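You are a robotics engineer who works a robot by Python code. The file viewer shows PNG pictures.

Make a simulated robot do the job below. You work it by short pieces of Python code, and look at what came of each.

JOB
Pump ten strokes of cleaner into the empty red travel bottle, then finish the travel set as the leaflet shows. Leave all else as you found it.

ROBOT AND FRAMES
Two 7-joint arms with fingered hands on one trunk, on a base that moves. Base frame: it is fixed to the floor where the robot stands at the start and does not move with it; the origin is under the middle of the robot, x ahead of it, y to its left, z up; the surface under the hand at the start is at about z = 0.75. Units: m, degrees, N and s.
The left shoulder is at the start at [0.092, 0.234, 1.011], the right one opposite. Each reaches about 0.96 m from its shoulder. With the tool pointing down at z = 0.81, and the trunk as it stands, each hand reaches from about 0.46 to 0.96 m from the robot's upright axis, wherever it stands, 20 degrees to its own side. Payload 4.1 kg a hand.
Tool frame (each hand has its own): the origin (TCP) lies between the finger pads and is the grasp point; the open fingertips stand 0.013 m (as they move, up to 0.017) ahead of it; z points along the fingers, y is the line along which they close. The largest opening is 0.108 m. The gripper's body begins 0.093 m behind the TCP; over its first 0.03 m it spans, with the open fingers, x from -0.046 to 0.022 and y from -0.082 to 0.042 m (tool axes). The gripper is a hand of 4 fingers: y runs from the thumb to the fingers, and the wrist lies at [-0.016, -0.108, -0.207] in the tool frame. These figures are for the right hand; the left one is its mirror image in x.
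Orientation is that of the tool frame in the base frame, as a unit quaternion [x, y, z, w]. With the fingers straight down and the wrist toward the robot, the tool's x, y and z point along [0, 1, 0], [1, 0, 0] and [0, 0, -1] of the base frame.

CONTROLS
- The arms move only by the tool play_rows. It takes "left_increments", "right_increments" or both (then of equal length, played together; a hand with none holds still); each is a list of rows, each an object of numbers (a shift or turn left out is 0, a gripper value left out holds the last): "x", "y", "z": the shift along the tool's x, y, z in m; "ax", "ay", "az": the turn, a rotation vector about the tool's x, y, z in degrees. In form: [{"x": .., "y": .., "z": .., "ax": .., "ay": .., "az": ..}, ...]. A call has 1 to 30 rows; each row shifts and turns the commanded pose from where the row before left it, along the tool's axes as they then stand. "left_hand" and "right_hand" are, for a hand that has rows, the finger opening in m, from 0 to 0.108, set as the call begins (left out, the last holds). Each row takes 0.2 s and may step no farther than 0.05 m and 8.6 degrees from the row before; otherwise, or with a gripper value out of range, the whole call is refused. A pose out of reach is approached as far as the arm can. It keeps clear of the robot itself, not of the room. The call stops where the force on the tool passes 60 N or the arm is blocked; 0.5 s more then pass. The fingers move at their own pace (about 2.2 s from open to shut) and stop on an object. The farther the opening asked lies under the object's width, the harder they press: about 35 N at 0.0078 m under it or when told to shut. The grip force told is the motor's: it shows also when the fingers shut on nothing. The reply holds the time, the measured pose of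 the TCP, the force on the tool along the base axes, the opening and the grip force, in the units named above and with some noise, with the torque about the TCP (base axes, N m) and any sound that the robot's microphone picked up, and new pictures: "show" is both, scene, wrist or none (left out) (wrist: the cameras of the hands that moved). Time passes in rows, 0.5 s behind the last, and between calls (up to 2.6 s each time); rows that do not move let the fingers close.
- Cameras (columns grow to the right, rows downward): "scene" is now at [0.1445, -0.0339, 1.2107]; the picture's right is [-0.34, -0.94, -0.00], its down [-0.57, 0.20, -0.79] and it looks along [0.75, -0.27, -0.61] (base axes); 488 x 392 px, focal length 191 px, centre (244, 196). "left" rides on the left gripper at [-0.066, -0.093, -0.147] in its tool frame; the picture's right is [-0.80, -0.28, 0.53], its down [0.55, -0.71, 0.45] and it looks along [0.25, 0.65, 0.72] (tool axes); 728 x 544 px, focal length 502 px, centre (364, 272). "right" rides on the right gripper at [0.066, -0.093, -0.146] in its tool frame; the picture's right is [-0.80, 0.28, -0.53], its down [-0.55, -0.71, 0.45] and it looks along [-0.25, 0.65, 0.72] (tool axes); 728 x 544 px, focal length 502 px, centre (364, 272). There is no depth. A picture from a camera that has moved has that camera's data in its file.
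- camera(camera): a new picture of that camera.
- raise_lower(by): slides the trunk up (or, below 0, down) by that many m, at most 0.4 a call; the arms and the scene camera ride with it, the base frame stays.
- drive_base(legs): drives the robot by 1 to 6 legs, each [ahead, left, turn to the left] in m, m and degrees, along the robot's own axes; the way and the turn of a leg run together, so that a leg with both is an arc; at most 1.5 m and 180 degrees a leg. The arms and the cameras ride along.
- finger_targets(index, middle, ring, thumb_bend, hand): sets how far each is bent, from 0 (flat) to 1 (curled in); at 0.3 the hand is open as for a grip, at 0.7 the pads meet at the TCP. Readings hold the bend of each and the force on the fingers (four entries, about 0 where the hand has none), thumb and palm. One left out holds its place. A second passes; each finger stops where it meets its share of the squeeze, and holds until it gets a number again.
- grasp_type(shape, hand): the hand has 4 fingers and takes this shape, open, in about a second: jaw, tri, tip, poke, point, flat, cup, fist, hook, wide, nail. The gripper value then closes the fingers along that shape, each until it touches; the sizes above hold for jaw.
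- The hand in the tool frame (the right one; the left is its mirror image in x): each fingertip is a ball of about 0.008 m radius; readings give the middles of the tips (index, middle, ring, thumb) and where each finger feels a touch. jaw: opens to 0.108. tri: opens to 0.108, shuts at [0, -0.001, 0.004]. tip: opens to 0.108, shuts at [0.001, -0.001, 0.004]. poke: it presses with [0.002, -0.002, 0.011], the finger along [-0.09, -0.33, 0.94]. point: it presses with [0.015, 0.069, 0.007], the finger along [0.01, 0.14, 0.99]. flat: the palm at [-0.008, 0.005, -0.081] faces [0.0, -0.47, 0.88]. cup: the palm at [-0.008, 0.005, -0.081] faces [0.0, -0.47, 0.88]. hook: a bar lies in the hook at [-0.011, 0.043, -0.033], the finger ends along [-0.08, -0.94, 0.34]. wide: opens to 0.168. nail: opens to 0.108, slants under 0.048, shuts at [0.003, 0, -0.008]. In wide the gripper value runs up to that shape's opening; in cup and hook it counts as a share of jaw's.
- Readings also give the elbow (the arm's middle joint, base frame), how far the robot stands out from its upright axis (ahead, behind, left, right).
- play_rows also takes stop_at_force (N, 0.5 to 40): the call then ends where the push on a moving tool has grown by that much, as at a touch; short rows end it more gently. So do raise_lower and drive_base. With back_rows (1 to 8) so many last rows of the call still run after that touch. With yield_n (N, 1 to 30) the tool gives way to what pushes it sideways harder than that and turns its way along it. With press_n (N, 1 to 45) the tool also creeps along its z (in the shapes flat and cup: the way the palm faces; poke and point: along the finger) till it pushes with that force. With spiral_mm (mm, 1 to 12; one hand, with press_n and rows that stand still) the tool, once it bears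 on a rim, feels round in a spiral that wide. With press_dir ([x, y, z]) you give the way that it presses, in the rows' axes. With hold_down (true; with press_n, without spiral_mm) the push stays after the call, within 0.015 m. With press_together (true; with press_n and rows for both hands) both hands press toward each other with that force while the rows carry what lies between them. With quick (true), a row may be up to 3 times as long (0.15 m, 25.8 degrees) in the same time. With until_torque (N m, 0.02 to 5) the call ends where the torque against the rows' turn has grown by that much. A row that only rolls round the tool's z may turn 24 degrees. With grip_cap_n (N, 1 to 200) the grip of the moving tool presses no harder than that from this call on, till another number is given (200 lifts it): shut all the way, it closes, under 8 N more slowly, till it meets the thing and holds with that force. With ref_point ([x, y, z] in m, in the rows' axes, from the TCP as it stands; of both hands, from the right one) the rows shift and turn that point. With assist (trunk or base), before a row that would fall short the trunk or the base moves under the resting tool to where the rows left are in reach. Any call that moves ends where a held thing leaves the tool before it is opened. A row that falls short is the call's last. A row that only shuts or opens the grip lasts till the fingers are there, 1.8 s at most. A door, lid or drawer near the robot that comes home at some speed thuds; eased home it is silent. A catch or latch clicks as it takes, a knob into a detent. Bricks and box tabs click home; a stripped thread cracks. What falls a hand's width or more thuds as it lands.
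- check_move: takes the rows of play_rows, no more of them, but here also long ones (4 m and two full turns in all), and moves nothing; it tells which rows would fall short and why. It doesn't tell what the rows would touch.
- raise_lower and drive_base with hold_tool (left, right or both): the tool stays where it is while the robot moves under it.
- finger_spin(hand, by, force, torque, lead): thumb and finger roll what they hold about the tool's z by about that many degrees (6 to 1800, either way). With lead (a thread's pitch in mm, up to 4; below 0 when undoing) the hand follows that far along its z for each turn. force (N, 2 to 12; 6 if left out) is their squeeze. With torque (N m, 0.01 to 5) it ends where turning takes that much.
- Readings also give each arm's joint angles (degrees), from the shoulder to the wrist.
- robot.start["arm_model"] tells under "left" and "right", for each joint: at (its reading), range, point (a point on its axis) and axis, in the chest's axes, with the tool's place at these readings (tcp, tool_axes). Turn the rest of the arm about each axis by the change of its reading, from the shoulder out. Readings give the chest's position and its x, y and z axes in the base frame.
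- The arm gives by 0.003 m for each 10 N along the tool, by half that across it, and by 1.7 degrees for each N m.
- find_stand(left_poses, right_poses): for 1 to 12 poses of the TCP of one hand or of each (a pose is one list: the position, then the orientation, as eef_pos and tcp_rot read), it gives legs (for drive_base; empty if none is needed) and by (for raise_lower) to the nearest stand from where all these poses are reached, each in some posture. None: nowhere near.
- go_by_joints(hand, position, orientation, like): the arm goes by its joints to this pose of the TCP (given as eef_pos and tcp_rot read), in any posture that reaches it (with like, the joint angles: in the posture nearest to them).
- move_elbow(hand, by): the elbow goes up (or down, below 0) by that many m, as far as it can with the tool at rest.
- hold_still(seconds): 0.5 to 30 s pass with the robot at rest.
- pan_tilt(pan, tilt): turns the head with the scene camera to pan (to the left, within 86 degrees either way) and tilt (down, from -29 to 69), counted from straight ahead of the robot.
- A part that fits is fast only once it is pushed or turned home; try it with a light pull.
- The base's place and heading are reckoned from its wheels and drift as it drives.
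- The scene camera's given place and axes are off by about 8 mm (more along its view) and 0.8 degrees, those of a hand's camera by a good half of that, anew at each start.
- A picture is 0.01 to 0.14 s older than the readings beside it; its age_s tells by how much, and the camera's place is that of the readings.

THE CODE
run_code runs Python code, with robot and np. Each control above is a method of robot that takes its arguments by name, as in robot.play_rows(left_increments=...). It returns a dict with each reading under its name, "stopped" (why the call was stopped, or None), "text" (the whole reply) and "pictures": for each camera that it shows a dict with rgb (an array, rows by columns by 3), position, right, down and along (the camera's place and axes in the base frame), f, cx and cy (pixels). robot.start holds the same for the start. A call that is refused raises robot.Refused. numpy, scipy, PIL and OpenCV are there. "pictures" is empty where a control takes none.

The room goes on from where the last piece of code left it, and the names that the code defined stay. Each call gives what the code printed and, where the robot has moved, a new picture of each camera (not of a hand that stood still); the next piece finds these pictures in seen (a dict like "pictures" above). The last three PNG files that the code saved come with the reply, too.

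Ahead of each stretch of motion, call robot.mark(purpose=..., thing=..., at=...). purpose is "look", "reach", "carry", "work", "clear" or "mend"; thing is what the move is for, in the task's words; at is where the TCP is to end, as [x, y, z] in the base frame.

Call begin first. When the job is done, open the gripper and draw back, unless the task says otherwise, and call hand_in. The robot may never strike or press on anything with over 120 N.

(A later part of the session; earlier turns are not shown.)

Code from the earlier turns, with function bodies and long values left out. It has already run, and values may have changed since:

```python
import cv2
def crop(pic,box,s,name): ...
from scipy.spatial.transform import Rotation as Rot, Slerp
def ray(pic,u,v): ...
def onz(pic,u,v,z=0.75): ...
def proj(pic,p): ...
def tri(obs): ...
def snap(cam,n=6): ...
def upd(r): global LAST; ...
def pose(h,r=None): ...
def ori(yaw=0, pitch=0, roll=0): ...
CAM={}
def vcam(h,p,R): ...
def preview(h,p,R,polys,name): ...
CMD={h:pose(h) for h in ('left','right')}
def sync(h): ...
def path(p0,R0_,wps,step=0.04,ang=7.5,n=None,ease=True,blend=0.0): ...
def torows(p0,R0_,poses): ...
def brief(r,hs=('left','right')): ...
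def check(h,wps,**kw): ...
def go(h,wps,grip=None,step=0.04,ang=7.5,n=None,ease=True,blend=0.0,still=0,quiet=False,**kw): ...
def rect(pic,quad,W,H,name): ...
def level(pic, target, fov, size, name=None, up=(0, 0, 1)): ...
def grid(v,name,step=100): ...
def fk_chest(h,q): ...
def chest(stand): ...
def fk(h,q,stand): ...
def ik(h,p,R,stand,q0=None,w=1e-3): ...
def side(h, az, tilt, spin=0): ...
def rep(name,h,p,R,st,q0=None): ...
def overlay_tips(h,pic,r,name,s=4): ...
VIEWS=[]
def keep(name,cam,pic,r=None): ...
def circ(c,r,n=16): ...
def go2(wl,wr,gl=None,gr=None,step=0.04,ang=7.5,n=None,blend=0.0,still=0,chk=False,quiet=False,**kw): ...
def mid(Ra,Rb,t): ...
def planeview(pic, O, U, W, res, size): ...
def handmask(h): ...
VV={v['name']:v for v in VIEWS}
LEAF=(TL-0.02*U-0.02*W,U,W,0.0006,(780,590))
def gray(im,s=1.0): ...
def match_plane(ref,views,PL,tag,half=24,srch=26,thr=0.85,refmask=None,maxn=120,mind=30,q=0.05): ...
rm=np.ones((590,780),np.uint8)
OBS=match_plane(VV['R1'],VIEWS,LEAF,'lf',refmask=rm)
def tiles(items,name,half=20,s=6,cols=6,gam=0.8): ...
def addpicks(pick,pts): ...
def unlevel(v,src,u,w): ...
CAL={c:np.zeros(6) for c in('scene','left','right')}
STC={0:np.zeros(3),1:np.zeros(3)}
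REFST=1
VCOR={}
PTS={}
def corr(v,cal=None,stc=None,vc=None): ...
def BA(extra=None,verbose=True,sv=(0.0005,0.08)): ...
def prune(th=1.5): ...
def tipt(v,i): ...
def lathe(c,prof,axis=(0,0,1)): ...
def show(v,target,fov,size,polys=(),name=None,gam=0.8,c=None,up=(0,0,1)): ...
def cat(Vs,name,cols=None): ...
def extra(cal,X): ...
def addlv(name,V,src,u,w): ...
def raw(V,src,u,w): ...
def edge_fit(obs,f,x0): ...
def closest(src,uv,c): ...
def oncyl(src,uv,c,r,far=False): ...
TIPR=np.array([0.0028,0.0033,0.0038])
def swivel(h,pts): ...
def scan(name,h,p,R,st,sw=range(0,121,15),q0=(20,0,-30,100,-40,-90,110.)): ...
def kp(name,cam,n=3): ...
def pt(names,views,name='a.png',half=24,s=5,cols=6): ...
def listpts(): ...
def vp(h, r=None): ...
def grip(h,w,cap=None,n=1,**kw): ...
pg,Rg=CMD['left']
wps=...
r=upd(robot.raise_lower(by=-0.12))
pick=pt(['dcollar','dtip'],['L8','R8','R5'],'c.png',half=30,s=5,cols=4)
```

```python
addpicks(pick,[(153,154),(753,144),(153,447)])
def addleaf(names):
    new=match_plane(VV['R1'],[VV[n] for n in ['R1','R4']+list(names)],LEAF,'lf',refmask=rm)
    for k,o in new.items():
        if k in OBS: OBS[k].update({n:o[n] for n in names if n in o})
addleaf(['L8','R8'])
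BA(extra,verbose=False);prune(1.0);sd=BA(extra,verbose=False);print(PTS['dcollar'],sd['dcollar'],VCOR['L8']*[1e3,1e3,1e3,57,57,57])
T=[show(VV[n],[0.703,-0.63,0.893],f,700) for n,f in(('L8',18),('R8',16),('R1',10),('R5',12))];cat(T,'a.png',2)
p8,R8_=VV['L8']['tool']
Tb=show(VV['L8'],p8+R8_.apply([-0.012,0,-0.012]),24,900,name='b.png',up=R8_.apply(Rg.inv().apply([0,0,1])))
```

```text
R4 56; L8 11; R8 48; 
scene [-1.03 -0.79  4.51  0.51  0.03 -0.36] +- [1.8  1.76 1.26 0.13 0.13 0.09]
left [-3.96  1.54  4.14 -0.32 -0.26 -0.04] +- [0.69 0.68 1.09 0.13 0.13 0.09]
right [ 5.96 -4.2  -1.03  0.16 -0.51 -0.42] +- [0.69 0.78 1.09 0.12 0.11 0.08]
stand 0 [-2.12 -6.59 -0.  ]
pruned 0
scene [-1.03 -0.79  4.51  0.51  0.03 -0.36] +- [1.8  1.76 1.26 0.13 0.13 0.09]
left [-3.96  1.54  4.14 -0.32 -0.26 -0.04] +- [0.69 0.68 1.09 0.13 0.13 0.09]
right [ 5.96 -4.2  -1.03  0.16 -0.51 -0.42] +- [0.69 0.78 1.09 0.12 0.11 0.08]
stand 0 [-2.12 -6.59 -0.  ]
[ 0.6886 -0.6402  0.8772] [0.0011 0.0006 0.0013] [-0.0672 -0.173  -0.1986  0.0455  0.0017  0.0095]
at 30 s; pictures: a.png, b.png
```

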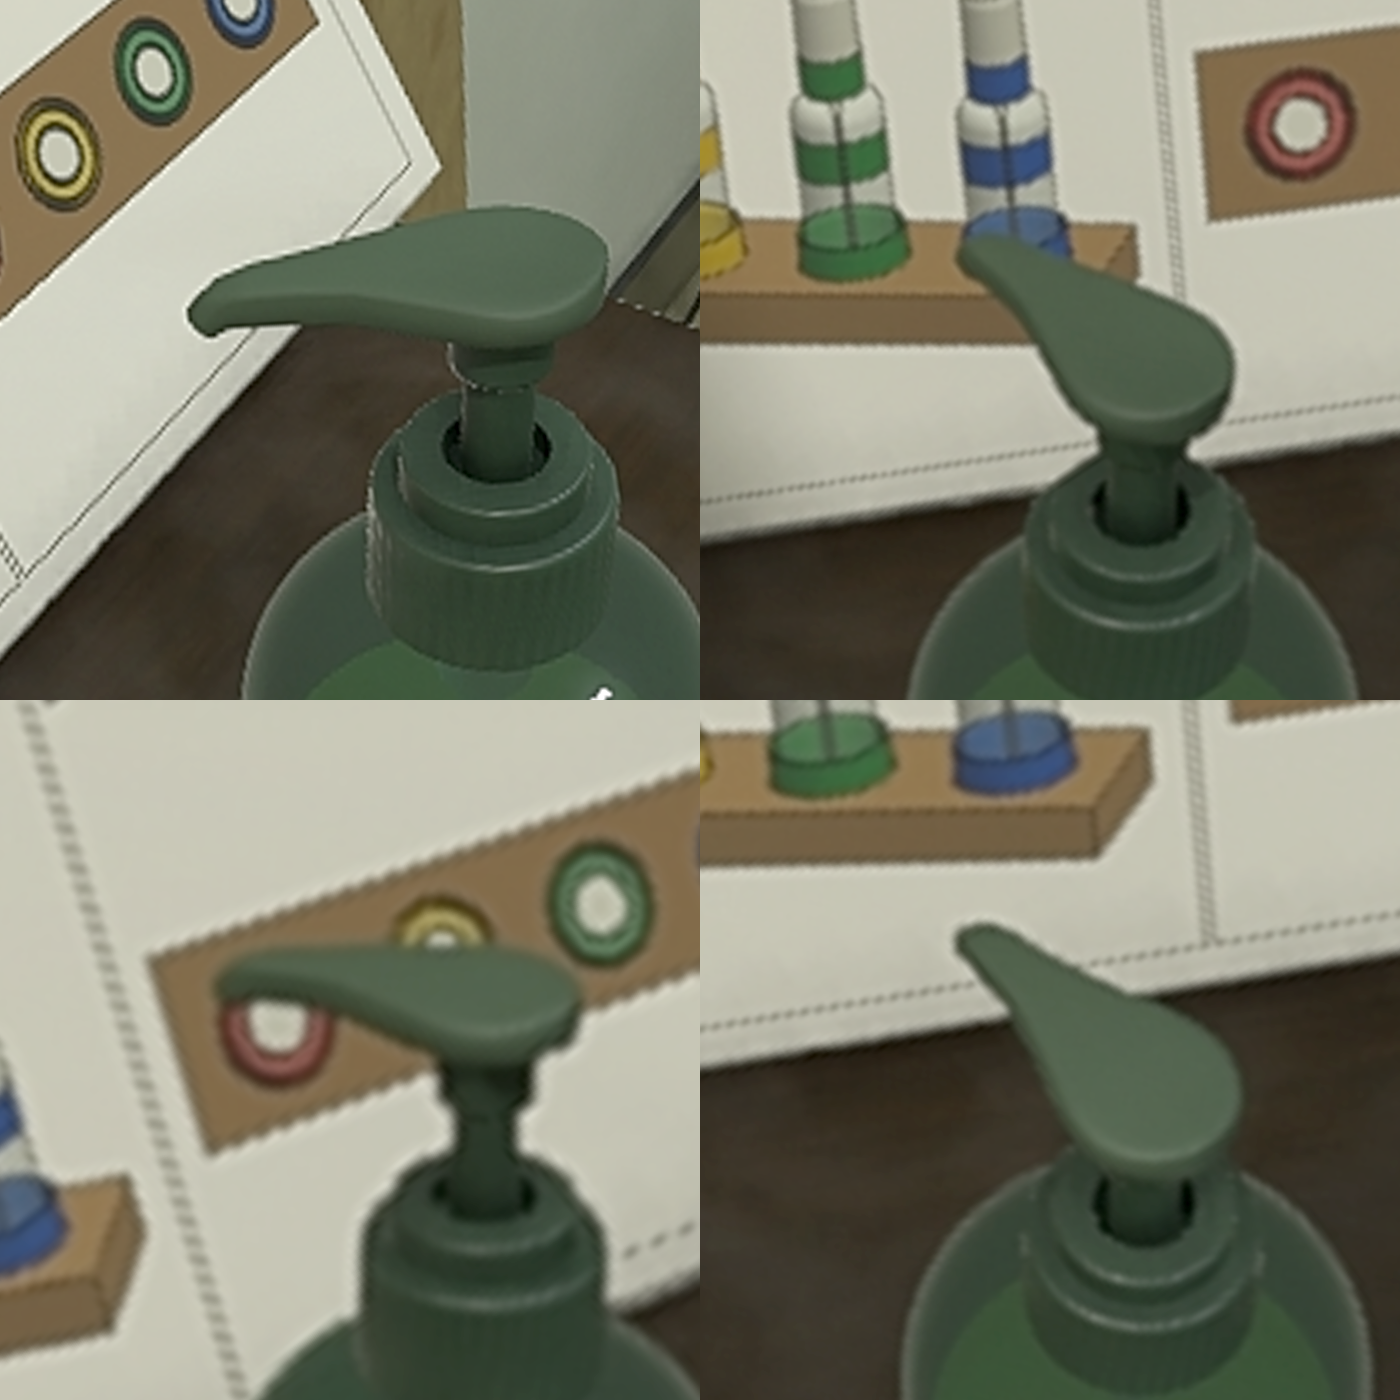

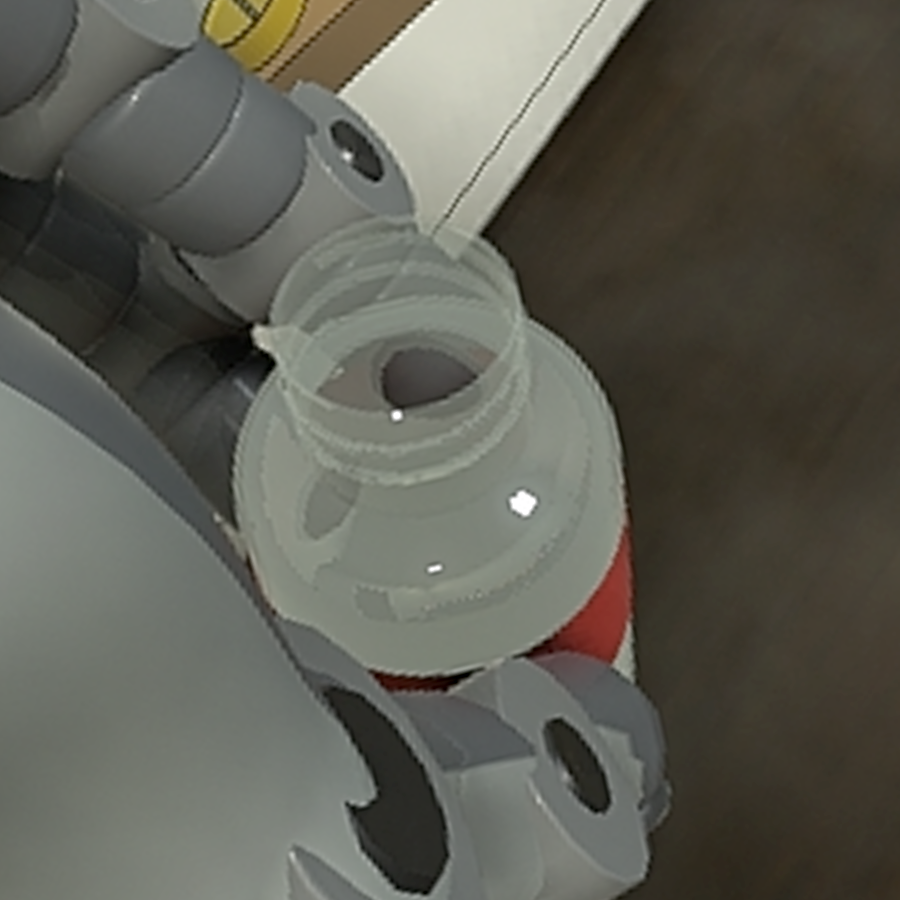

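```python
p,e=tri([(T[0],203,322),(T[1],272,262),(T[2],232,288),(T[3],272,243)]);print(p,e);OUT=p
print('head top',tri([(T[0],505,258),(T[1],443,350),(T[2],485,290),(T[3],447,375)]))
dv=OUT[:2]-PTS['dcollar'][:2];print(np.linalg.norm(dv),np.degrees(np.arctan2(dv[1],dv[0])))
def totool(v,P):
    p,R=v['tool'];return R.inv().apply(np.array(P)-p)
o,d=ray(Tb,397,316);ot=totool(VV['L8'],o);dt=R8_.inv().apply(d)
p7,R7=VV['L7']['tool'];o7=p7+R7.apply(ot);d7=R7.apply(dt);t=(0.849-o7[2])/d7[2];MT=ot+t*dt;print(t,MT,o7+t*d7)
GC=np.array([0.0005,-0.0005,0.0035])
AT=(MT-GC)/np.linalg.norm(MT-GC);print(AT,np.linalg.norm(MT-GC),R7.apply(AT))
BOT=[(0,0.0158),(0.042,0.016),(0.058,0.016),(0.065,0.016),(0.072,0.009),(0.084,0.009)]
def held(v,mt,at,prof=BOT,L=0.084):
    p,R=v['tool'];return lathe(p+R.apply(mt-L*at),prof,R.apply(at))
def cc(v): return corr(v,vc=np.zeros(6))
cat([show(VV['L8'],p8+R8_.apply([-0.012,0,-0.012]),24,800,held(VV['L8'],MT,AT),up=R8_.apply(AT)),show(VV['S8'],p8,14,800,held(VV['L8'],MT,AT))],'a.png')
```

```text
[ 0.7175 -0.6217  0.8963] [array([ 2., -1.]), array([ 2. , -3.9]), array([-2.4,  3.1]), array([-1. ,  1.9])]
head top (array([ 0.6895, -0.6401,  0.9058]), [array([-4.4,  0.7]), array([2.7, 0.9]), array([-1.2, -5.2]), array([0.1, 6. ])])
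0.03428163078216201 32.68964497378773
0.15269447634101133 [-0.0205  0.0006 -0.0285] [ 0.6368 -0.2336  0.849 ]
[-0.5497  0.0279 -0.8349] 0.038278754367925646 [-0.1091  0.0514  0.9927]
at 30 s; pictures: a.png
```

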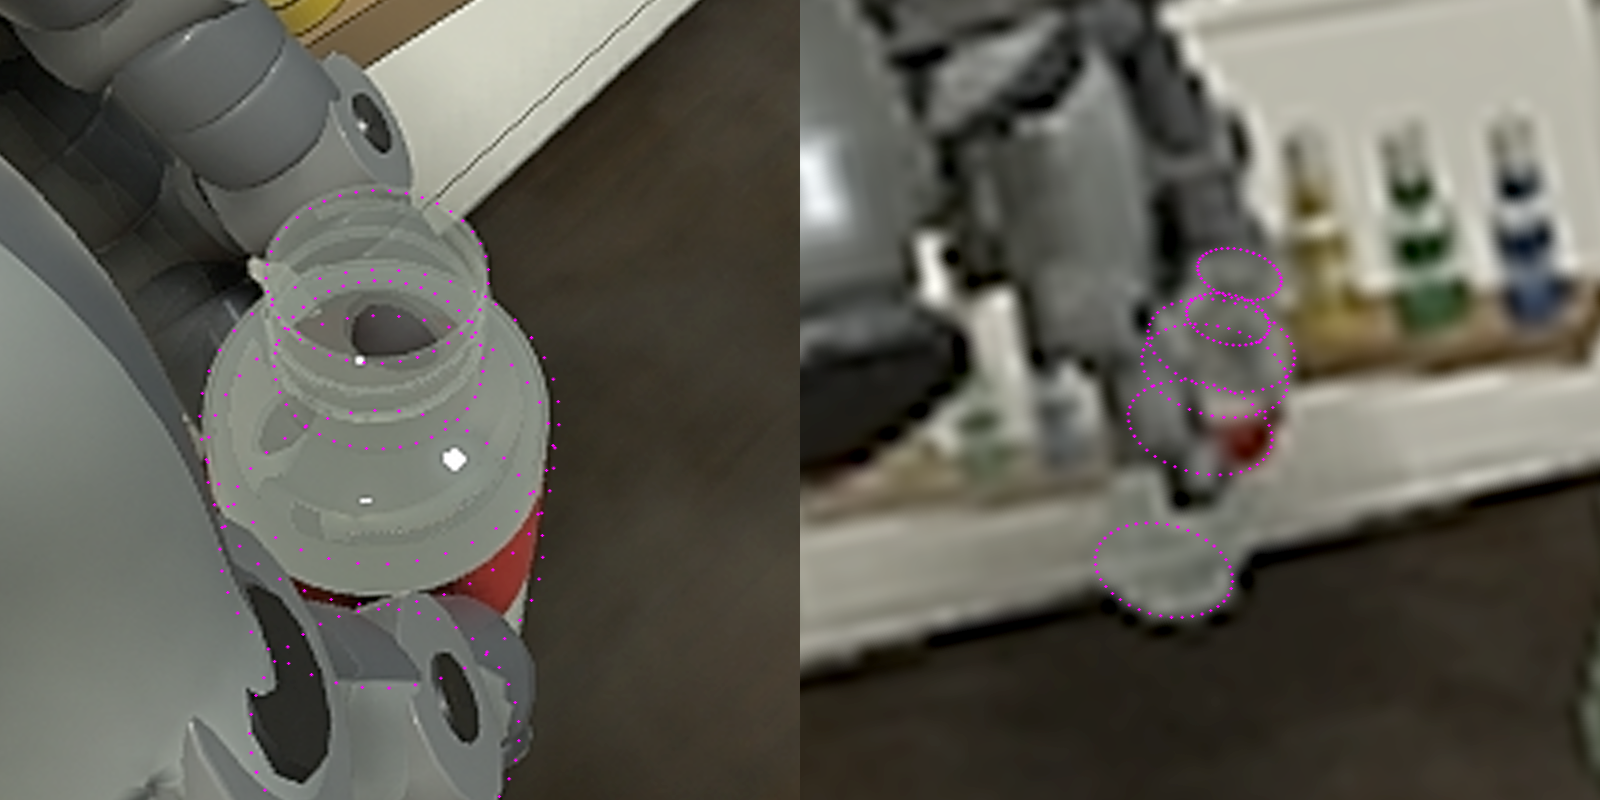

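```python
def align(R,a_t,a_w):
    a=R.apply(a_t);v=np.cross(a,a_w);s=np.linalg.norm(v)
    return Rot.from_rotvec(v/s*np.arctan2(s,a@a_w))*R if s>1e-9 else R
def unit(az,el=0):
    a,e=np.radians(az),np.radians(el);return np.array([np.cos(a)*np.cos(e),np.sin(a)*np.cos(e),np.sin(e)])
axw=unit(42-180,90-34)
RF=align(side('left',-130,3),AT,axw)
sp=unit(33)
MOUTH=OUT+0.0012*sp+[0,0,-0.006]
PF=MOUTH-RF.apply(MT)
RP=ori(32,19)
HEAD=np.array([0.6886,-0.6402,0.906])
HOV=HEAD+[0,0,0.008+0.018]-RP.apply(TIPR)
PF0=PF+0.018*unit(50)+[0,0,-0.003]
print(PF,RF.apply([0,0,1]),RF.apply([0,1,0]))
print('cams',vcam('left',PF,RF)['position'],vcam('right',HOV,RP)['position'],'wrists',PF+RF.apply([0.016,-0.108,-0.207]),HOV+RP.apply([-0.016,-0.108,-0.207]))
go2([(PF0,RF),(PF,RF),(PF-[0,0,0.02],RF)],[(HOV+[-0.02,-0.01,0.02],RP),(HOV,RP),(HOV-[0,0,0.04],RP)],chk=True)
DISP=[(0.752,0.031),(0.765,0.0338),(0.80,0.029),(0.826,0.0325),(0.838,0.030),(0.848,0.023),(0.855,0.0145),(0.872,0.0145),(0.877,0.011),(0.905,0.0115)]
cat([show(VV['L8'],[0.6886,-0.6402,0.84],40,800,lathe([0.6886,-0.6402,0],DISP)),show(VV['R1'],[0.6886,-0.6402,0.83],24,800,lathe([0.6886,-0.6402,0],DISP))],'a.png')
```

```text
[ 0.7341 -0.6072  0.8621] [ 0.0708 -0.0542 -0.996 ] [ 0.7248 -0.6832  0.0887]
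cams [ 0.6089 -0.5861  1.0014] [ 0.5352 -0.6609  1.043 ] wrists [ 0.6522 -0.5106  1.0588] [ 0.5511 -0.7483  1.0951]
8 every row is in reach
left fingertips at the last pose, as now bent (base frame): [[0.741, -0.627, 0.839], [0.755, -0.614, 0.84], [0.744, -0.58, 0.912], [0.719, -0.591, 0.837]]
right fingertips at the last pose, as now bent (base frame): [[0.686, -0.642, 0.889], [0.674, -0.664, 0.939], [0.678, -0.682, 0.946], [0.668, -0.65, 0.932]]
at 30 s; pictures: scene, a.png
```

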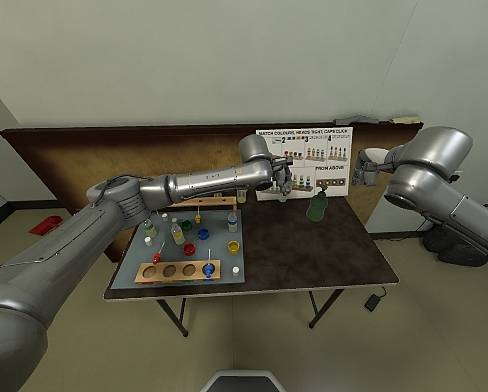

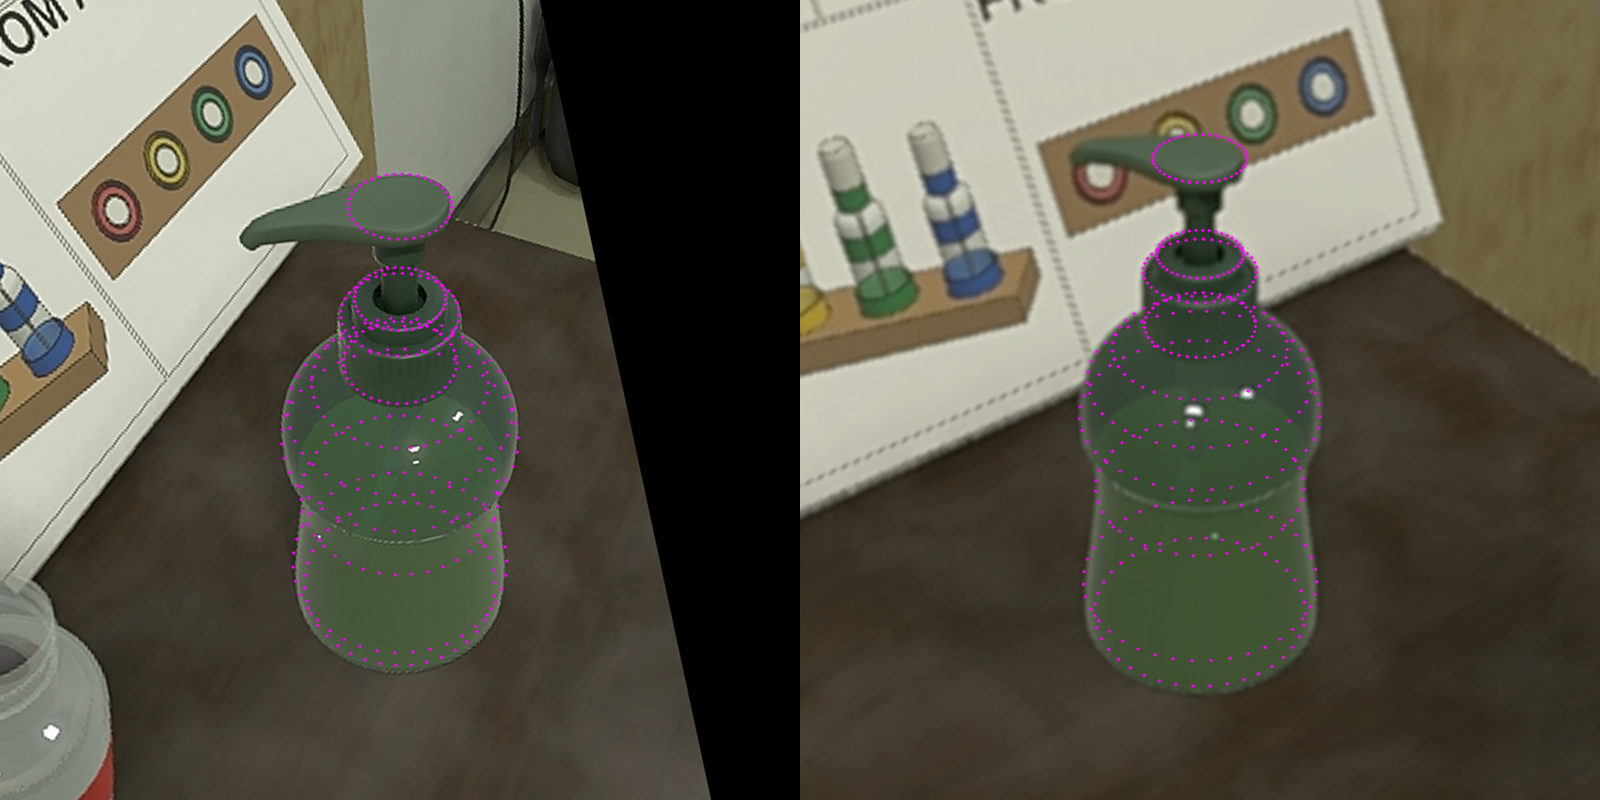

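```python
RP=ori(35,19);HOV=HEAD+[0,0,0.008+0.015]-RP.apply(TIPR)
robot.mark(purpose='carry',thing='red travel bottle under the spout, finger over the pump head',at=PF0.tolist())
r=go2([(PF0+0.02*unit(90)+[0,0,0.005],RF),(PF0,RF)],[(HOV+[-0.02,-0.015,0.02],RP),(HOV,RP)],blend=0.7,step=0.03,ang=6)
print(r['right_fingertips'],r['left_fingertips'])
kp('L9','left');kp('R9','right');kp('S9','scene')
def fillview(n,name='a.png',extra_=()):
    pl=held(VV['L'+n],MT,AT,[(0,0.0158),(0.042,0.016),(0.058,0.016),(0.084,0.009)])+[OUT[None]]+list(extra_)
    A=[show(VV['L'+n],OUT+[0,0,-0.012],30,750,pl),show(VV['R'+n],OUT+[0,0,-0.012],26,750,pl)];cat(A,name);return A
A=fillview('9')
```

```text
left p [ 0.7469 -0.5939  0.8572] z [ 0.071 -0.048 -0.996] y [ 0.727 -0.681  0.084] F [0.6, -0.6, -0.4] T [0.01, 0.0, 0.01] w 0.0252 g 9.8 ff [5.4, 4.2, 0.0, 0.1, 9.6, 0.1] J [82.6, 1.9, -75.5, 53.8, 57.9, -46.0, 34.4]
right p [ 0.6858 -0.6446  0.9299] z [ 0.265  0.191 -0.945] y [0.777 0.539 0.326] F [-0.3, -0.5, 0.6] T [0.04, 0.01, -0.01] w 0.0 g 0.0 ff [0.1, 0.0, 0.0, 0.0, 0.1, 0.1] J [32.2, 61.1, -23.7, 112.4, 64.5, -51.0, 9.1]
   left_touch : [[-0.0064, 0.0133, 0.0027], [0.0073, 0.0143, 0.0045], None, [0.0005, -0.0165, 0.0039]]
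   left joints allow a turn about the tool's z of : [20.0, -50.0]
   right joints allow a turn about the tool's z of : [100.0, -180.0]
   left err mm [ 1.2 -0.5 -1.9] deg [0.36 0.01 0.22]
   right err mm [-0.8  0.4 -1.6] deg [ 0.3   0.16 -0.15]
[[0.0038, 0.0, 0.0029], [-0.0098, -0.0042, -0.0512], [-0.027, -0.0082, -0.0602], [0.005, -0.0039, -0.0438]] [[-0.0094, 0.0177, 0.0034], [0.0105, 0.0193, 0.0039], [0.0276, -0.0053, -0.0713], [0.0011, -0.0221, 0.0027]]
at 33 s; pictures: scene, right, left, a.png
```

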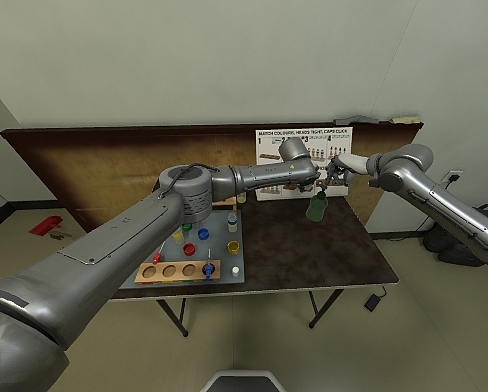

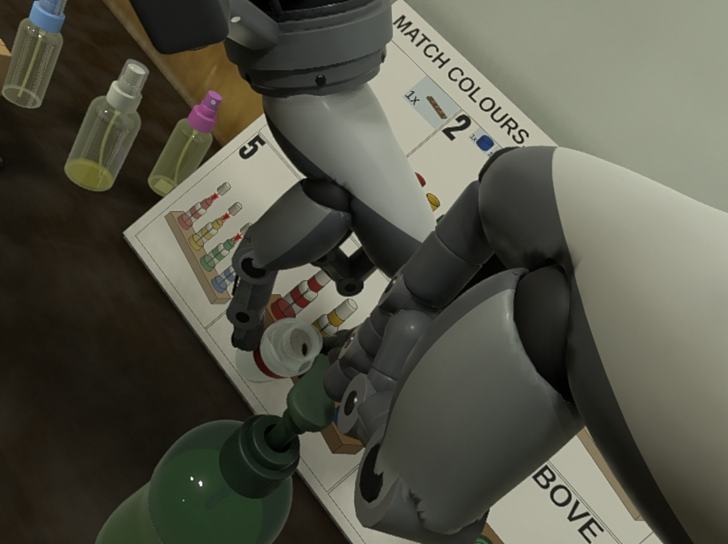

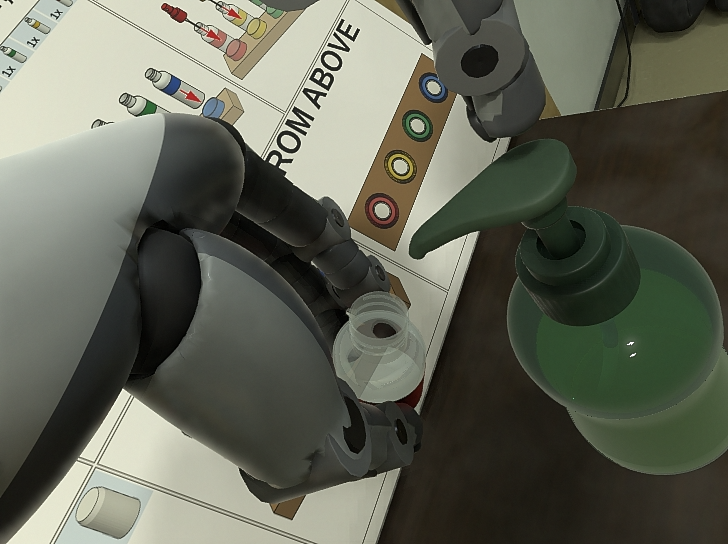

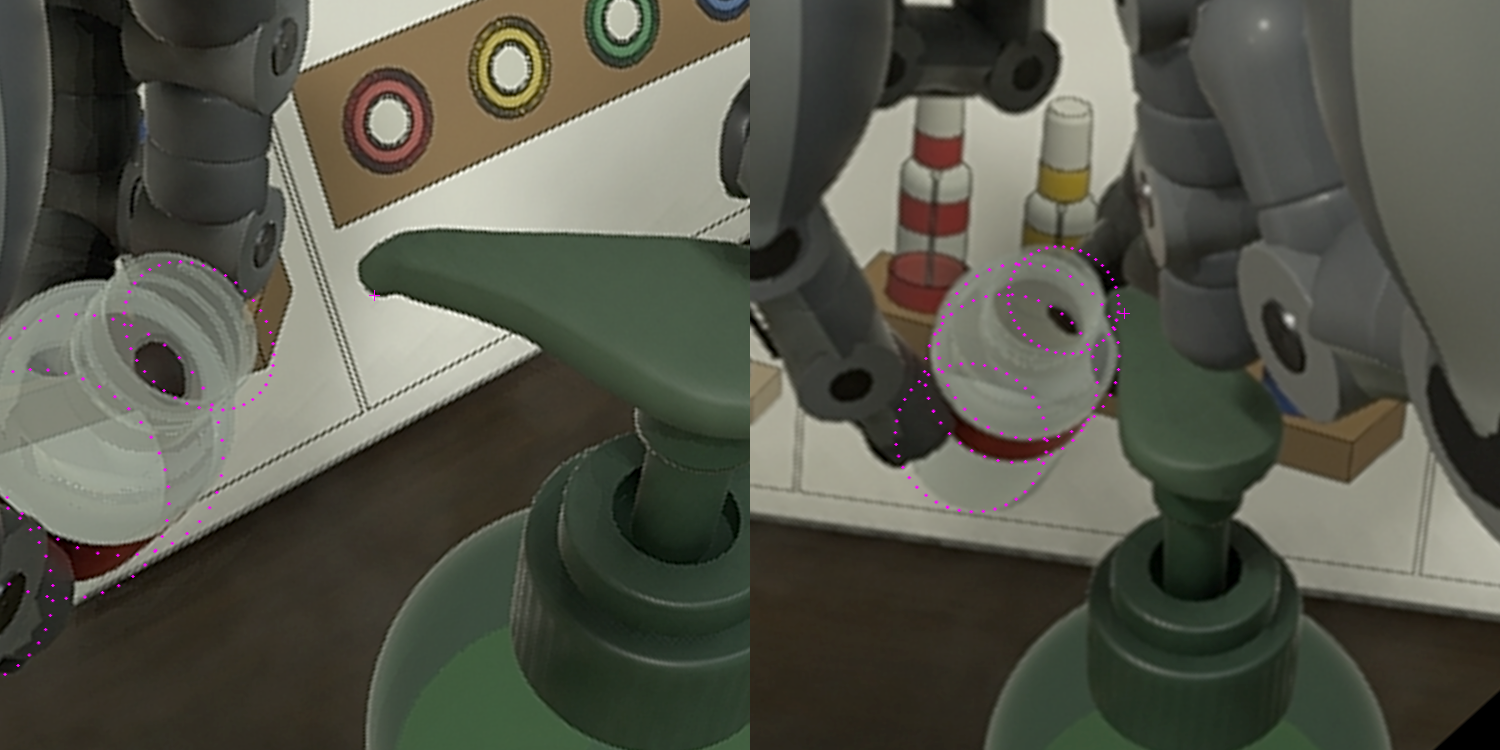

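```python
for h in('left','right'):
    L=[]
    for v in VIEWS:
        if v['cam']==h:
            p,R=v['tool'];L.append(np.r_[R.inv().apply(v['position']-p),R.inv().apply(v['right']),R.inv().apply(v['down']),R.inv().apply(v['along'])])
    L=np.array(L);print(h,L.mean(0),L.std(0))
    pc=robot.start['pictures'][h];p,R=pose(h,robot.start);print(R.inv().apply(pc['position']-p),R.inv().apply(pc['along']))
    m=L.mean(0);CAM[h]=dict(position=m[:3],right=m[3:6],down=m[6:9],along=m[9:12])
def toolof(v):
    c=CAM[v['cam']];R,_=Rot.align_vectors([v['right'],v['down'],v['along']],[c['right'],c['down'],c['along']])
    return v['position']-R.apply(c['position']),R
print(toolof(VV['L9'])[0],VV['L9']['tool'][0])
pick=pt(['dcollar'],['L9','R9'],'b.png',half=40,s=5,cols=2)
A=[show(VV['L9'],OUT+[0.008,0.008,-0.006],20,750),show(VV['R9'],OUT+[0.008,0.008,-0.006],14,750)];cat(A,'a.png')
```

```text
left [-0.067  -0.0923 -0.1481 -0.7975 -0.2836  0.5324  0.5497 -0.7051  0.4478  0.2484  0.6499  0.7183] [0.0015 0.0012 0.0007 0.0005 0.001  0.0009 0.0006 0.0008 0.0011 0.0011 0.001  0.0009]
[-0.0692 -0.0929 -0.1488] [0.2478 0.6494 0.7189]
right [ 0.0658 -0.093  -0.1477 -0.7974  0.2838 -0.5325 -0.5497 -0.7055  0.4472 -0.2488  0.6494  0.7187] [0.0006 0.0008 0.0006 0.0004 0.0018 0.0009 0.0009 0.0009 0.001  0.0016 0.0009 0.001 ]
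[ 0.0665 -0.0939 -0.147 ] [-0.2506  0.6509  0.7166]
[ 0.749  -0.5945  0.8577] [ 0.7469 -0.5939  0.8572]
at 33 s; pictures: b.png, a.png
```

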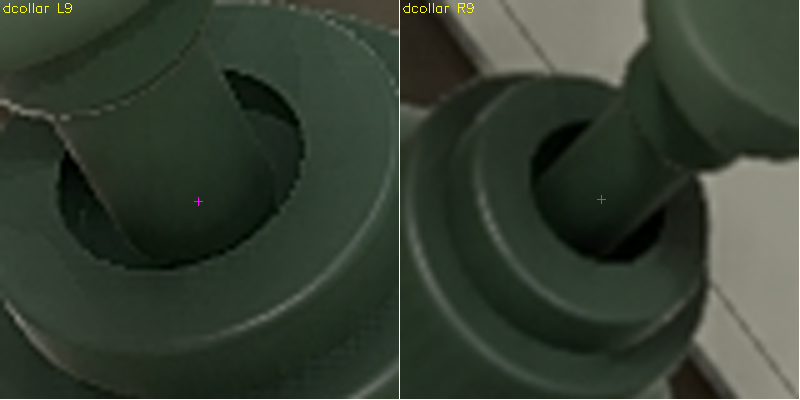

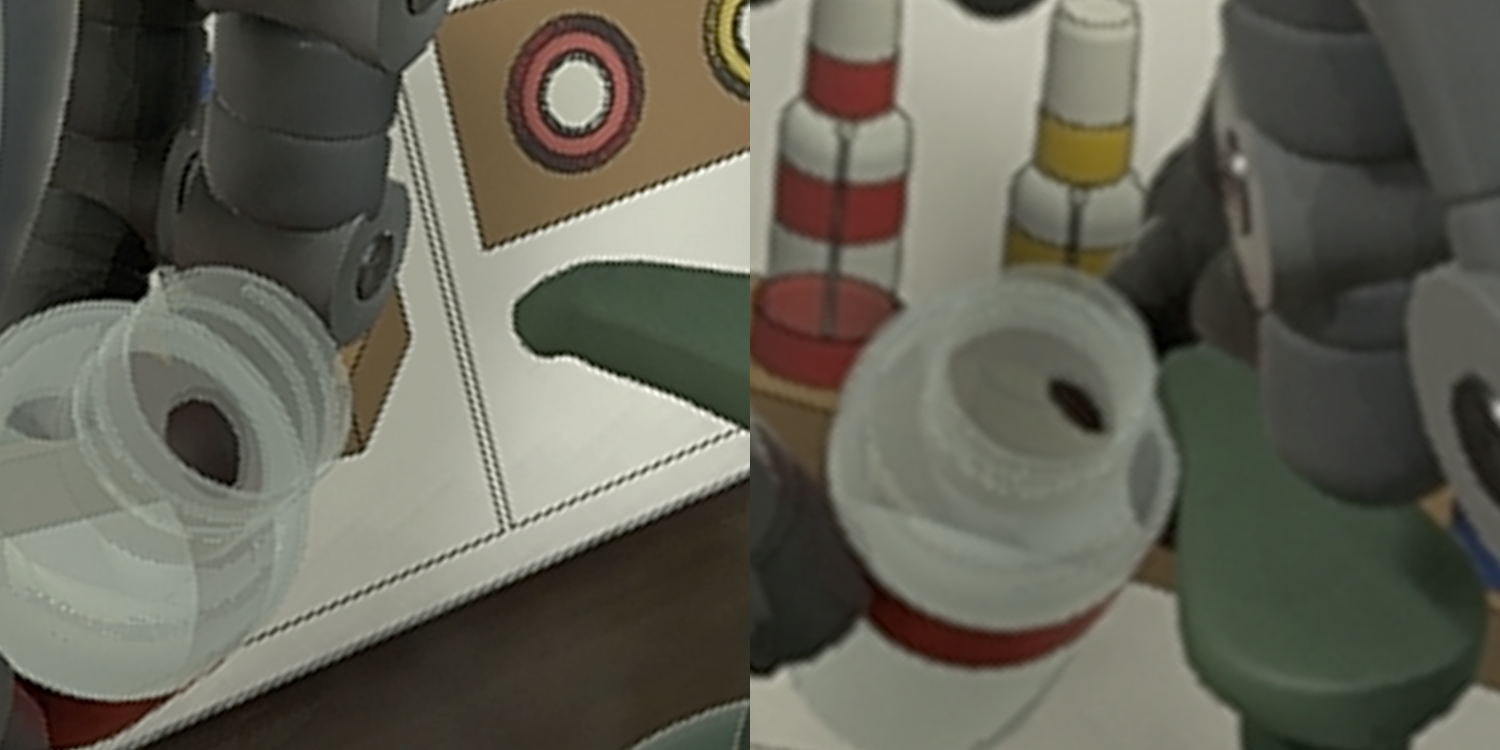

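```python
for i in range(4):
    r=robot.camera(camera='left');pc=r['pictures']['left'];print(pc['position'],pc['along'],pc['age_s'],r['taken'])
print(r['text'])
print(seen['left']['position'],seen['left']['along'])
for v in VIEWS:
    if v['cam']!='scene':
        p,R=toolof(v);print(v['name'],((p-v['tool'][0])*1000).round(1),np.degrees((R*v['tool'][1].inv()).as_rotvec()).round(2),(v['tool'][1].inv().apply(p-v['tool'][0])*1000).round(1))
```

```text
[ 0.6258 -0.5729  0.9966] [ 0.692  -0.2982 -0.6574] 0.134 
[ 0.6258 -0.5729  0.9966] [ 0.692  -0.2982 -0.6574] 0.134 
[ 0.6258 -0.5729  0.9966] [ 0.692  -0.2982 -0.6574] 0.134 
[ 0.6258 -0.5729  0.9966] [ 0.692  -0.2982 -0.6574] 0.134 
taken
[ 0.6258 -0.5729  0.9966] [ 0.692  -0.2982 -0.6574]
R0 [-0.6  0.4 -0.3] [-0.08 -0.15 -0.07] [ 0.4 -0.6  0.3]
L0 [-0.7 -2.3  0.6] [-0.04  0.04 -0.01] [-2.3 -0.7 -0.6]
R1 [-0.8  0.8 -1. ] [ 0.01 -0.06 -0.16] [ 0.5 -1.4  0.4]
L2 [-0.3  1.6  0.1] [-0.05 -0.    0.08] [ 1.6 -0.3 -0.1]
R2 [0.6 0.1 0.3] [ 0.02 -0.08  0.09] [ 0.3  0.6 -0. ]
L3 [ 0.3 -1.   0.5] [-0.01 -0.1   0.03] [-1.   0.3 -0.5]
R3 [0.2 0.1 0.4] [0.02 0.   0.01] [ 0.2  0.3 -0.3]
L4 [ 0.5 -1.6  1.4] [0.11 0.   0.06] [-2.1 -0.4 -0.7]
R4 [0.2 0.2 1.5] [-0.02  0.03  0.12] [ 0.2  0.5 -1.4]
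R5 [ 1.  -0.8 -0. ] [0.02 0.11 0.13] [-0.7  1.1  0.3]
L5 [-2.5 -2.2 -0.9] [-0.06  0.02 -0.02] [ 2.1 -2.7 -0.6]
L6 [ 0.6 -0.2 -1. ] [-0.05  0.06 -0.07] [ 0.1 -0.1  1.2]
L7 [ 0.5 -0.3 -0.8] [-0.07  0.03 -0.08] [ 0.1 -0.2  1. ]
L8 [ 1.9 -0.5 -0.7] [ 0.03 -0.07  0.03] [0.4 2.  0.6]
R8 [ 0.4 -0.8 -0.3] [0.03 0.02 0.03] [-0.7  0.4  0.4]
L9 [ 2.1 -0.6  0.5] [-0.11  0.03 -0.14] [ 1.   2.  -0.3]
R9 [-0.6 -0.6 -0.6] [-0.08  0.07 -0.1 ] [-0.1 -1.   0.3]
at 33 s; pictures: none, as the robot has not moved
```

```python
for i in range(3):
    r=upd(robot.hold_still(seconds=0.5));pc=robot.camera(camera='left')['pictures']['left'];pc['cam']='left'
    d=np.abs(pc['rgb'].astype(float)-VV['L9']['rgb']).mean()
    g0=gray(VV['L9']['rgb'])[100:330,480:700];g1=gray(pc['rgb'])[100:330,480:700]
    print(r['clock'],r['left_eef_pos'],toolof(pc)[0],r['right_eef_pos'],r['chest position'],r['robot x, y, heading'],np.round(cv2.phaseCorrelate(g0,g1)[0],2))
print(CMD['left'][0],CMD['right'][0])
```

```text
33.7 [0.7468, -0.5941, 0.8572] [ 0.749  -0.5946  0.8577] [0.6858, -0.6446, 0.9298] [0.0018, -0.3482, 1.1353] [-0.0026, -0.3453, -0.4] [0.5  1.26]
34.2 [0.7468, -0.594, 0.8572] [ 0.749  -0.5946  0.8576] [0.6858, -0.6447, 0.9298] [0.0018, -0.3482, 1.1353] [-0.0026, -0.3453, -0.4] [0.49 1.26]
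34.8 [0.7468, -0.594, 0.8572] [ 0.749  -0.5945  0.8576] [0.6858, -0.6446, 0.9298] [0.0018, -0.3482, 1.1353] [-0.0026, -0.3453, -0.4] [0.51 1.26]
[ 0.7457 -0.5934  0.8591] [ 0.6866 -0.645   0.9315]
at 35 s; pictures: scene
```

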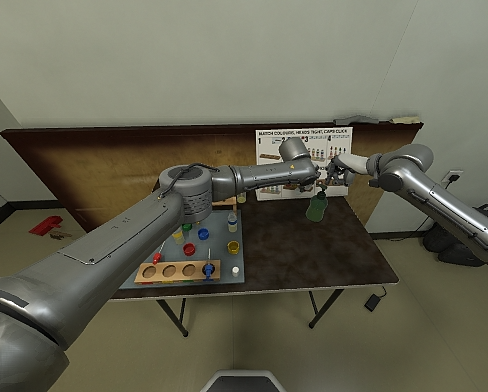

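```python
addpicks(pick,[(181,168),(599,191)])
old=VV['L9'];VIEWS[:]=[v for v in VIEWS if v is not old]
OBS['dcollar']['L9']=OBS['dcollar']['L9']+[0.5,1.26]
kp('L9','left',2)
addleaf(['L9','R9'])
import copy
def cost():
    c=0
    for k,o in OBS.items():
        if k in PTS and len(o)>1:
            for n,uv in o.items(): c+=min(((proj(corr(VV[n]),PTS[k])-uv)**2).sum()/0.25,20)
    pv=sum(((x/np.r_[[0.0005]*3,[np.radians(0.08)]*3])**2).sum() for x in VCOR.values())
    return round(c,1),round(pv,1)
BA(extra,verbose=False);prune(1.0);BA(extra,verbose=False);print('camera pose',cost());print({n:(x[:3]*1000).round(1).tolist() for n,x in VCOR.items() if n[0]!='S'})
bk={v['name']:{k:v[k] for k in('position','right','down','along')} for v in VIEWS};sv=copy.deepcopy((CAL,STC,VCOR,PTS))
for v in VIEWS:
    if v['cam']!='scene':
        c=vcam(v['cam'],*v['tool']);v.update({k:c[k] for k in('position','right','down','along')})
BA(extra,verbose=False);print('tcp pose',cost());print({n:(x[:3]*1000).round(1).tolist() for n,x in VCOR.items() if n[0]!='S'})
sv2=copy.deepcopy((CAL,STC,VCOR,PTS))
for v in VIEWS: v.update(bk[v['name']])
CAL,STC,VCOR,PTS=copy.deepcopy(sv)
```

```text
R4 56; L9 4; R9 13; 
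scene [-0.76 -0.78  4.38  0.56  0.04 -0.35] +- [1.76 1.74 1.22 0.13 0.13 0.09]
left [-3.37  2.11  3.27 -0.19 -0.33 -0.06] +- [0.57 0.61 0.87 0.11 0.1  0.09]
right [ 6.11 -3.88 -1.55  0.23 -0.47 -0.39] +- [0.6  0.76 0.86 0.11 0.09 0.07]
stand 0 [-1.94 -6.95 -0.  ]
pruned 0
scene [-0.76 -0.78  4.38  0.56  0.04 -0.35] +- [1.76 1.74 1.22 0.13 0.13 0.09]
left [-3.37  2.11  3.27 -0.19 -0.33 -0.06] +- [0.57 0.61 0.87 0.11 0.1  0.09]
right [ 6.11 -3.88 -1.55  0.23 -0.47 -0.39] +- [0.6  0.76 0.86 0.11 0.09 0.07]
stand 0 [-1.94 -6.95 -0.  ]
camera pose (np.float64(59.6), np.float64(20.8))
{'L0': [-0.1, 0.1, 0.1], 'L2': [0.1, -0.5, -0.1], 'L3': [0.3, 0.3, 0.2], 'L4': [-0.0, 0.4, -0.0], 'R0': [-0.2, 0.2, -0.2], 'R1': [0.2, -0.0, 0.3], 'R2': [-0.1, 0.1, -0.0], 'R3': [-0.2, 0.0, -0.1], 'R4': [0.0, -0.3, 0.8], 'L5': [0.1, -0.7, 0.2], 'R5': [0.2, 0.1, -0.7], 'L8': [0.0, -0.5, -0.2], 'R8': [-0.0, 0.1, -0.0], 'L9': [0.2, 0.5, -0.1], 'R9': [0.2, 0.1, -0.1]}
scene [-2.82 -0.29  2.28  0.57  0.07 -0.28] +- [1.76 1.75 1.22 0.13 0.13 0.09]
left [-4.8   2.91  3.44 -0.04 -0.27  0.03] +- [0.57 0.61 0.87 0.11 0.1  0.09]
right [ 5.06 -4.2  -3.12  0.19 -0.39 -0.33] +- [0.6  0.77 0.86 0.11 0.09 0.07]
stand 0 [-2.11 -6.04 -0.13]
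tcp pose (np.float64(60.9), np.float64(19.5))
{'L0': [0.1, -0.2, -0.0], 'L2': [-0.6, 0.2, 0.0], 'L3': [0.2, -0.0, 0.1], 'L4': [0.2, -0.3, -0.1], 'R0': [-0.3, -0.0, -0.1], 'R1': [0.2, 0.2, 0.2], 'R2': [-0.0, -0.0, -0.1], 'R3': [-0.1, 0.0, -0.1], 'R4': [0.2, -0.6, 0.0], 'L5': [-0.3, 0.2, -0.0], 'R5': [0.2, 0.1, -0.5], 'L8': [-0.0, -0.5, 0.1], 'R8': [0.1, 0.3, 0.4], 'L9': [0.1, 0.4, -0.0], 'R9': [-0.3, 0.2, -0.0]}
at 35 s; pictures: none, as the robot has not moved
```

```python
def fuse(v):
    if v['cam']=='scene' or v.get('fused'): return v
    c=vcam(v['cam'],*v['tool'])
    for k in('position','right','down','along'): v[k]=(v[k]+c[k])/2
    v['tool']=toolof(v);v['fused']=True;return v
for v in VIEWS: fuse(v)
def kp(name,cam,n=1):
    d=keep(name,cam,snap(cam,n));d['st']=REFST;VV[name]=d
    if cam!='scene': d['mask']=handmask(cam)
    return fuse(d)
sd=BA(extra,verbose=False);print('avg',cost());print({n:(x[:3]*1000).round(1).tolist() for n,x in VCOR.items() if n[0]!='S'});print(PTS['dcollar'],extra(CAL,None).round(1)*3)
A=[show(VV['L9'],OUT+[0.008,0.008,-0.006],20,750),show(VV['R9'],OUT+[0.008,0.008,-0.006],14,750)];cat(A,'a.png')
```

```text
scene [-1.75 -0.48  3.42  0.56  0.05 -0.32] +- [1.76 1.74 1.22 0.13 0.13 0.09]
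left [-4.06  2.53  3.48 -0.12 -0.3  -0.02] +- [0.57 0.6  0.87 0.11 0.1  0.09]
right [ 5.55 -3.96 -2.19  0.22 -0.43 -0.36] +- [0.6  0.76 0.86 0.11 0.09 0.07]
stand 0 [-2.03 -6.46 -0.07]
avg (np.float64(57.6), np.float64(12.5))
{'L0': [-0.0, -0.1, 0.0], 'L2': [-0.2, -0.1, -0.1], 'L3': [0.3, 0.1, 0.2], 'L4': [0.1, 0.0, -0.1], 'R0': [-0.2, 0.1, -0.2], 'R1': [0.2, 0.1, 0.2], 'R2': [-0.1, 0.1, -0.0], 'R3': [-0.2, 0.0, -0.1], 'R4': [0.1, -0.5, 0.4], 'L5': [-0.1, -0.2, 0.1], 'R5': [0.2, 0.1, -0.6], 'L8': [-0.0, -0.5, -0.0], 'R8': [0.0, 0.2, 0.2], 'L9': [0.2, 0.4, -0.1], 'R9': [-0.1, 0.2, -0.1]}
[ 0.6874 -0.6396  0.8784] [-0.3  1.2  1.2 -1.5  1.2 -4.5  0.3  2.1 -1.5 -0.3 -1.8  1.8 -1.2  1.5]
at 35 s; pictures: a.png
```

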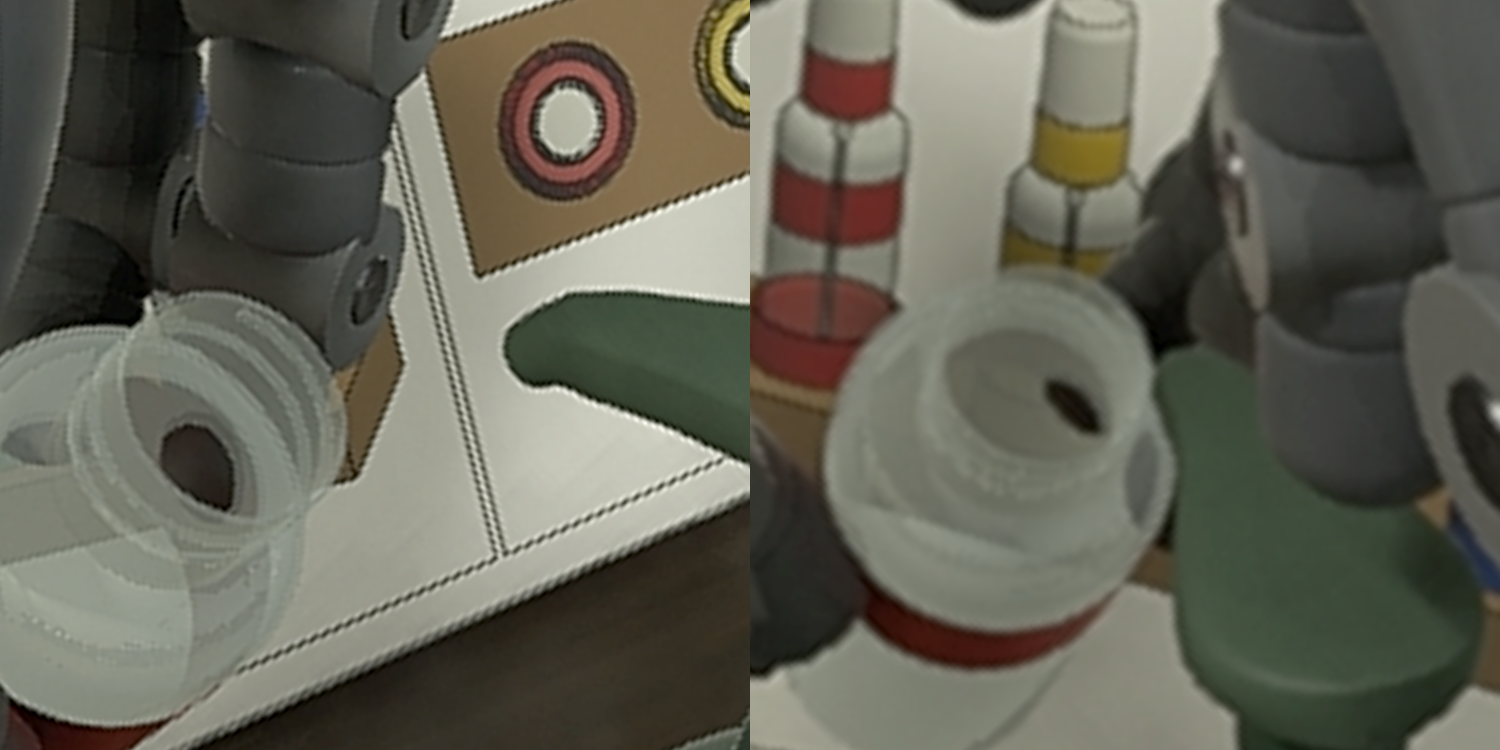

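```python
m,e=tri([(A[0],233,407),(A[1],320,352)]);print('mouth',m,e,totool(VV['L9'],m),MT)
o_,e=tri([(A[0],527,370),(A[1],433,378)]);print('out',o_,e,OUT)
g,e=tri([(A[0],85,610),(A[1],235,545)]);
p9,R9_=VV['L9']['tool']
MT2=totool(VV['L9'],m);GC=np.array([0.0005,-0.0005,0.003]);AT2=(MT2-GC)/np.linalg.norm(MT2-GC);print(AT2,np.linalg.norm(MT2-GC))
pl=held(VV['L9'],MT2,AT2,[(0,0.0158),(0.042,0.016),(0.058,0.016),(0.084,0.009)])+[o_[None]]
cat([show(VV['L9'],m+[0.005,0.005,-0.012],24,750,pl),show(VV['R9'],m+[0.005,0.005,-0.015],16,750,pl)],'a.png')
```

```text
mouth [ 0.7336 -0.6059  0.8839] [array([ -0.4, -10.6]), array([-4. ,  8.1])] [-0.018  -0.0001 -0.0268] [-0.0205  0.0006 -0.0285]
out [ 0.7166 -0.6206  0.8972] [array([ -0.6, -14.7]), array([-5.4, 11.2])] [ 0.7175 -0.6217  0.8963]
[-0.5265  0.01   -0.8501] 0.035076263496094315
at 35 s; pictures: a.png
```

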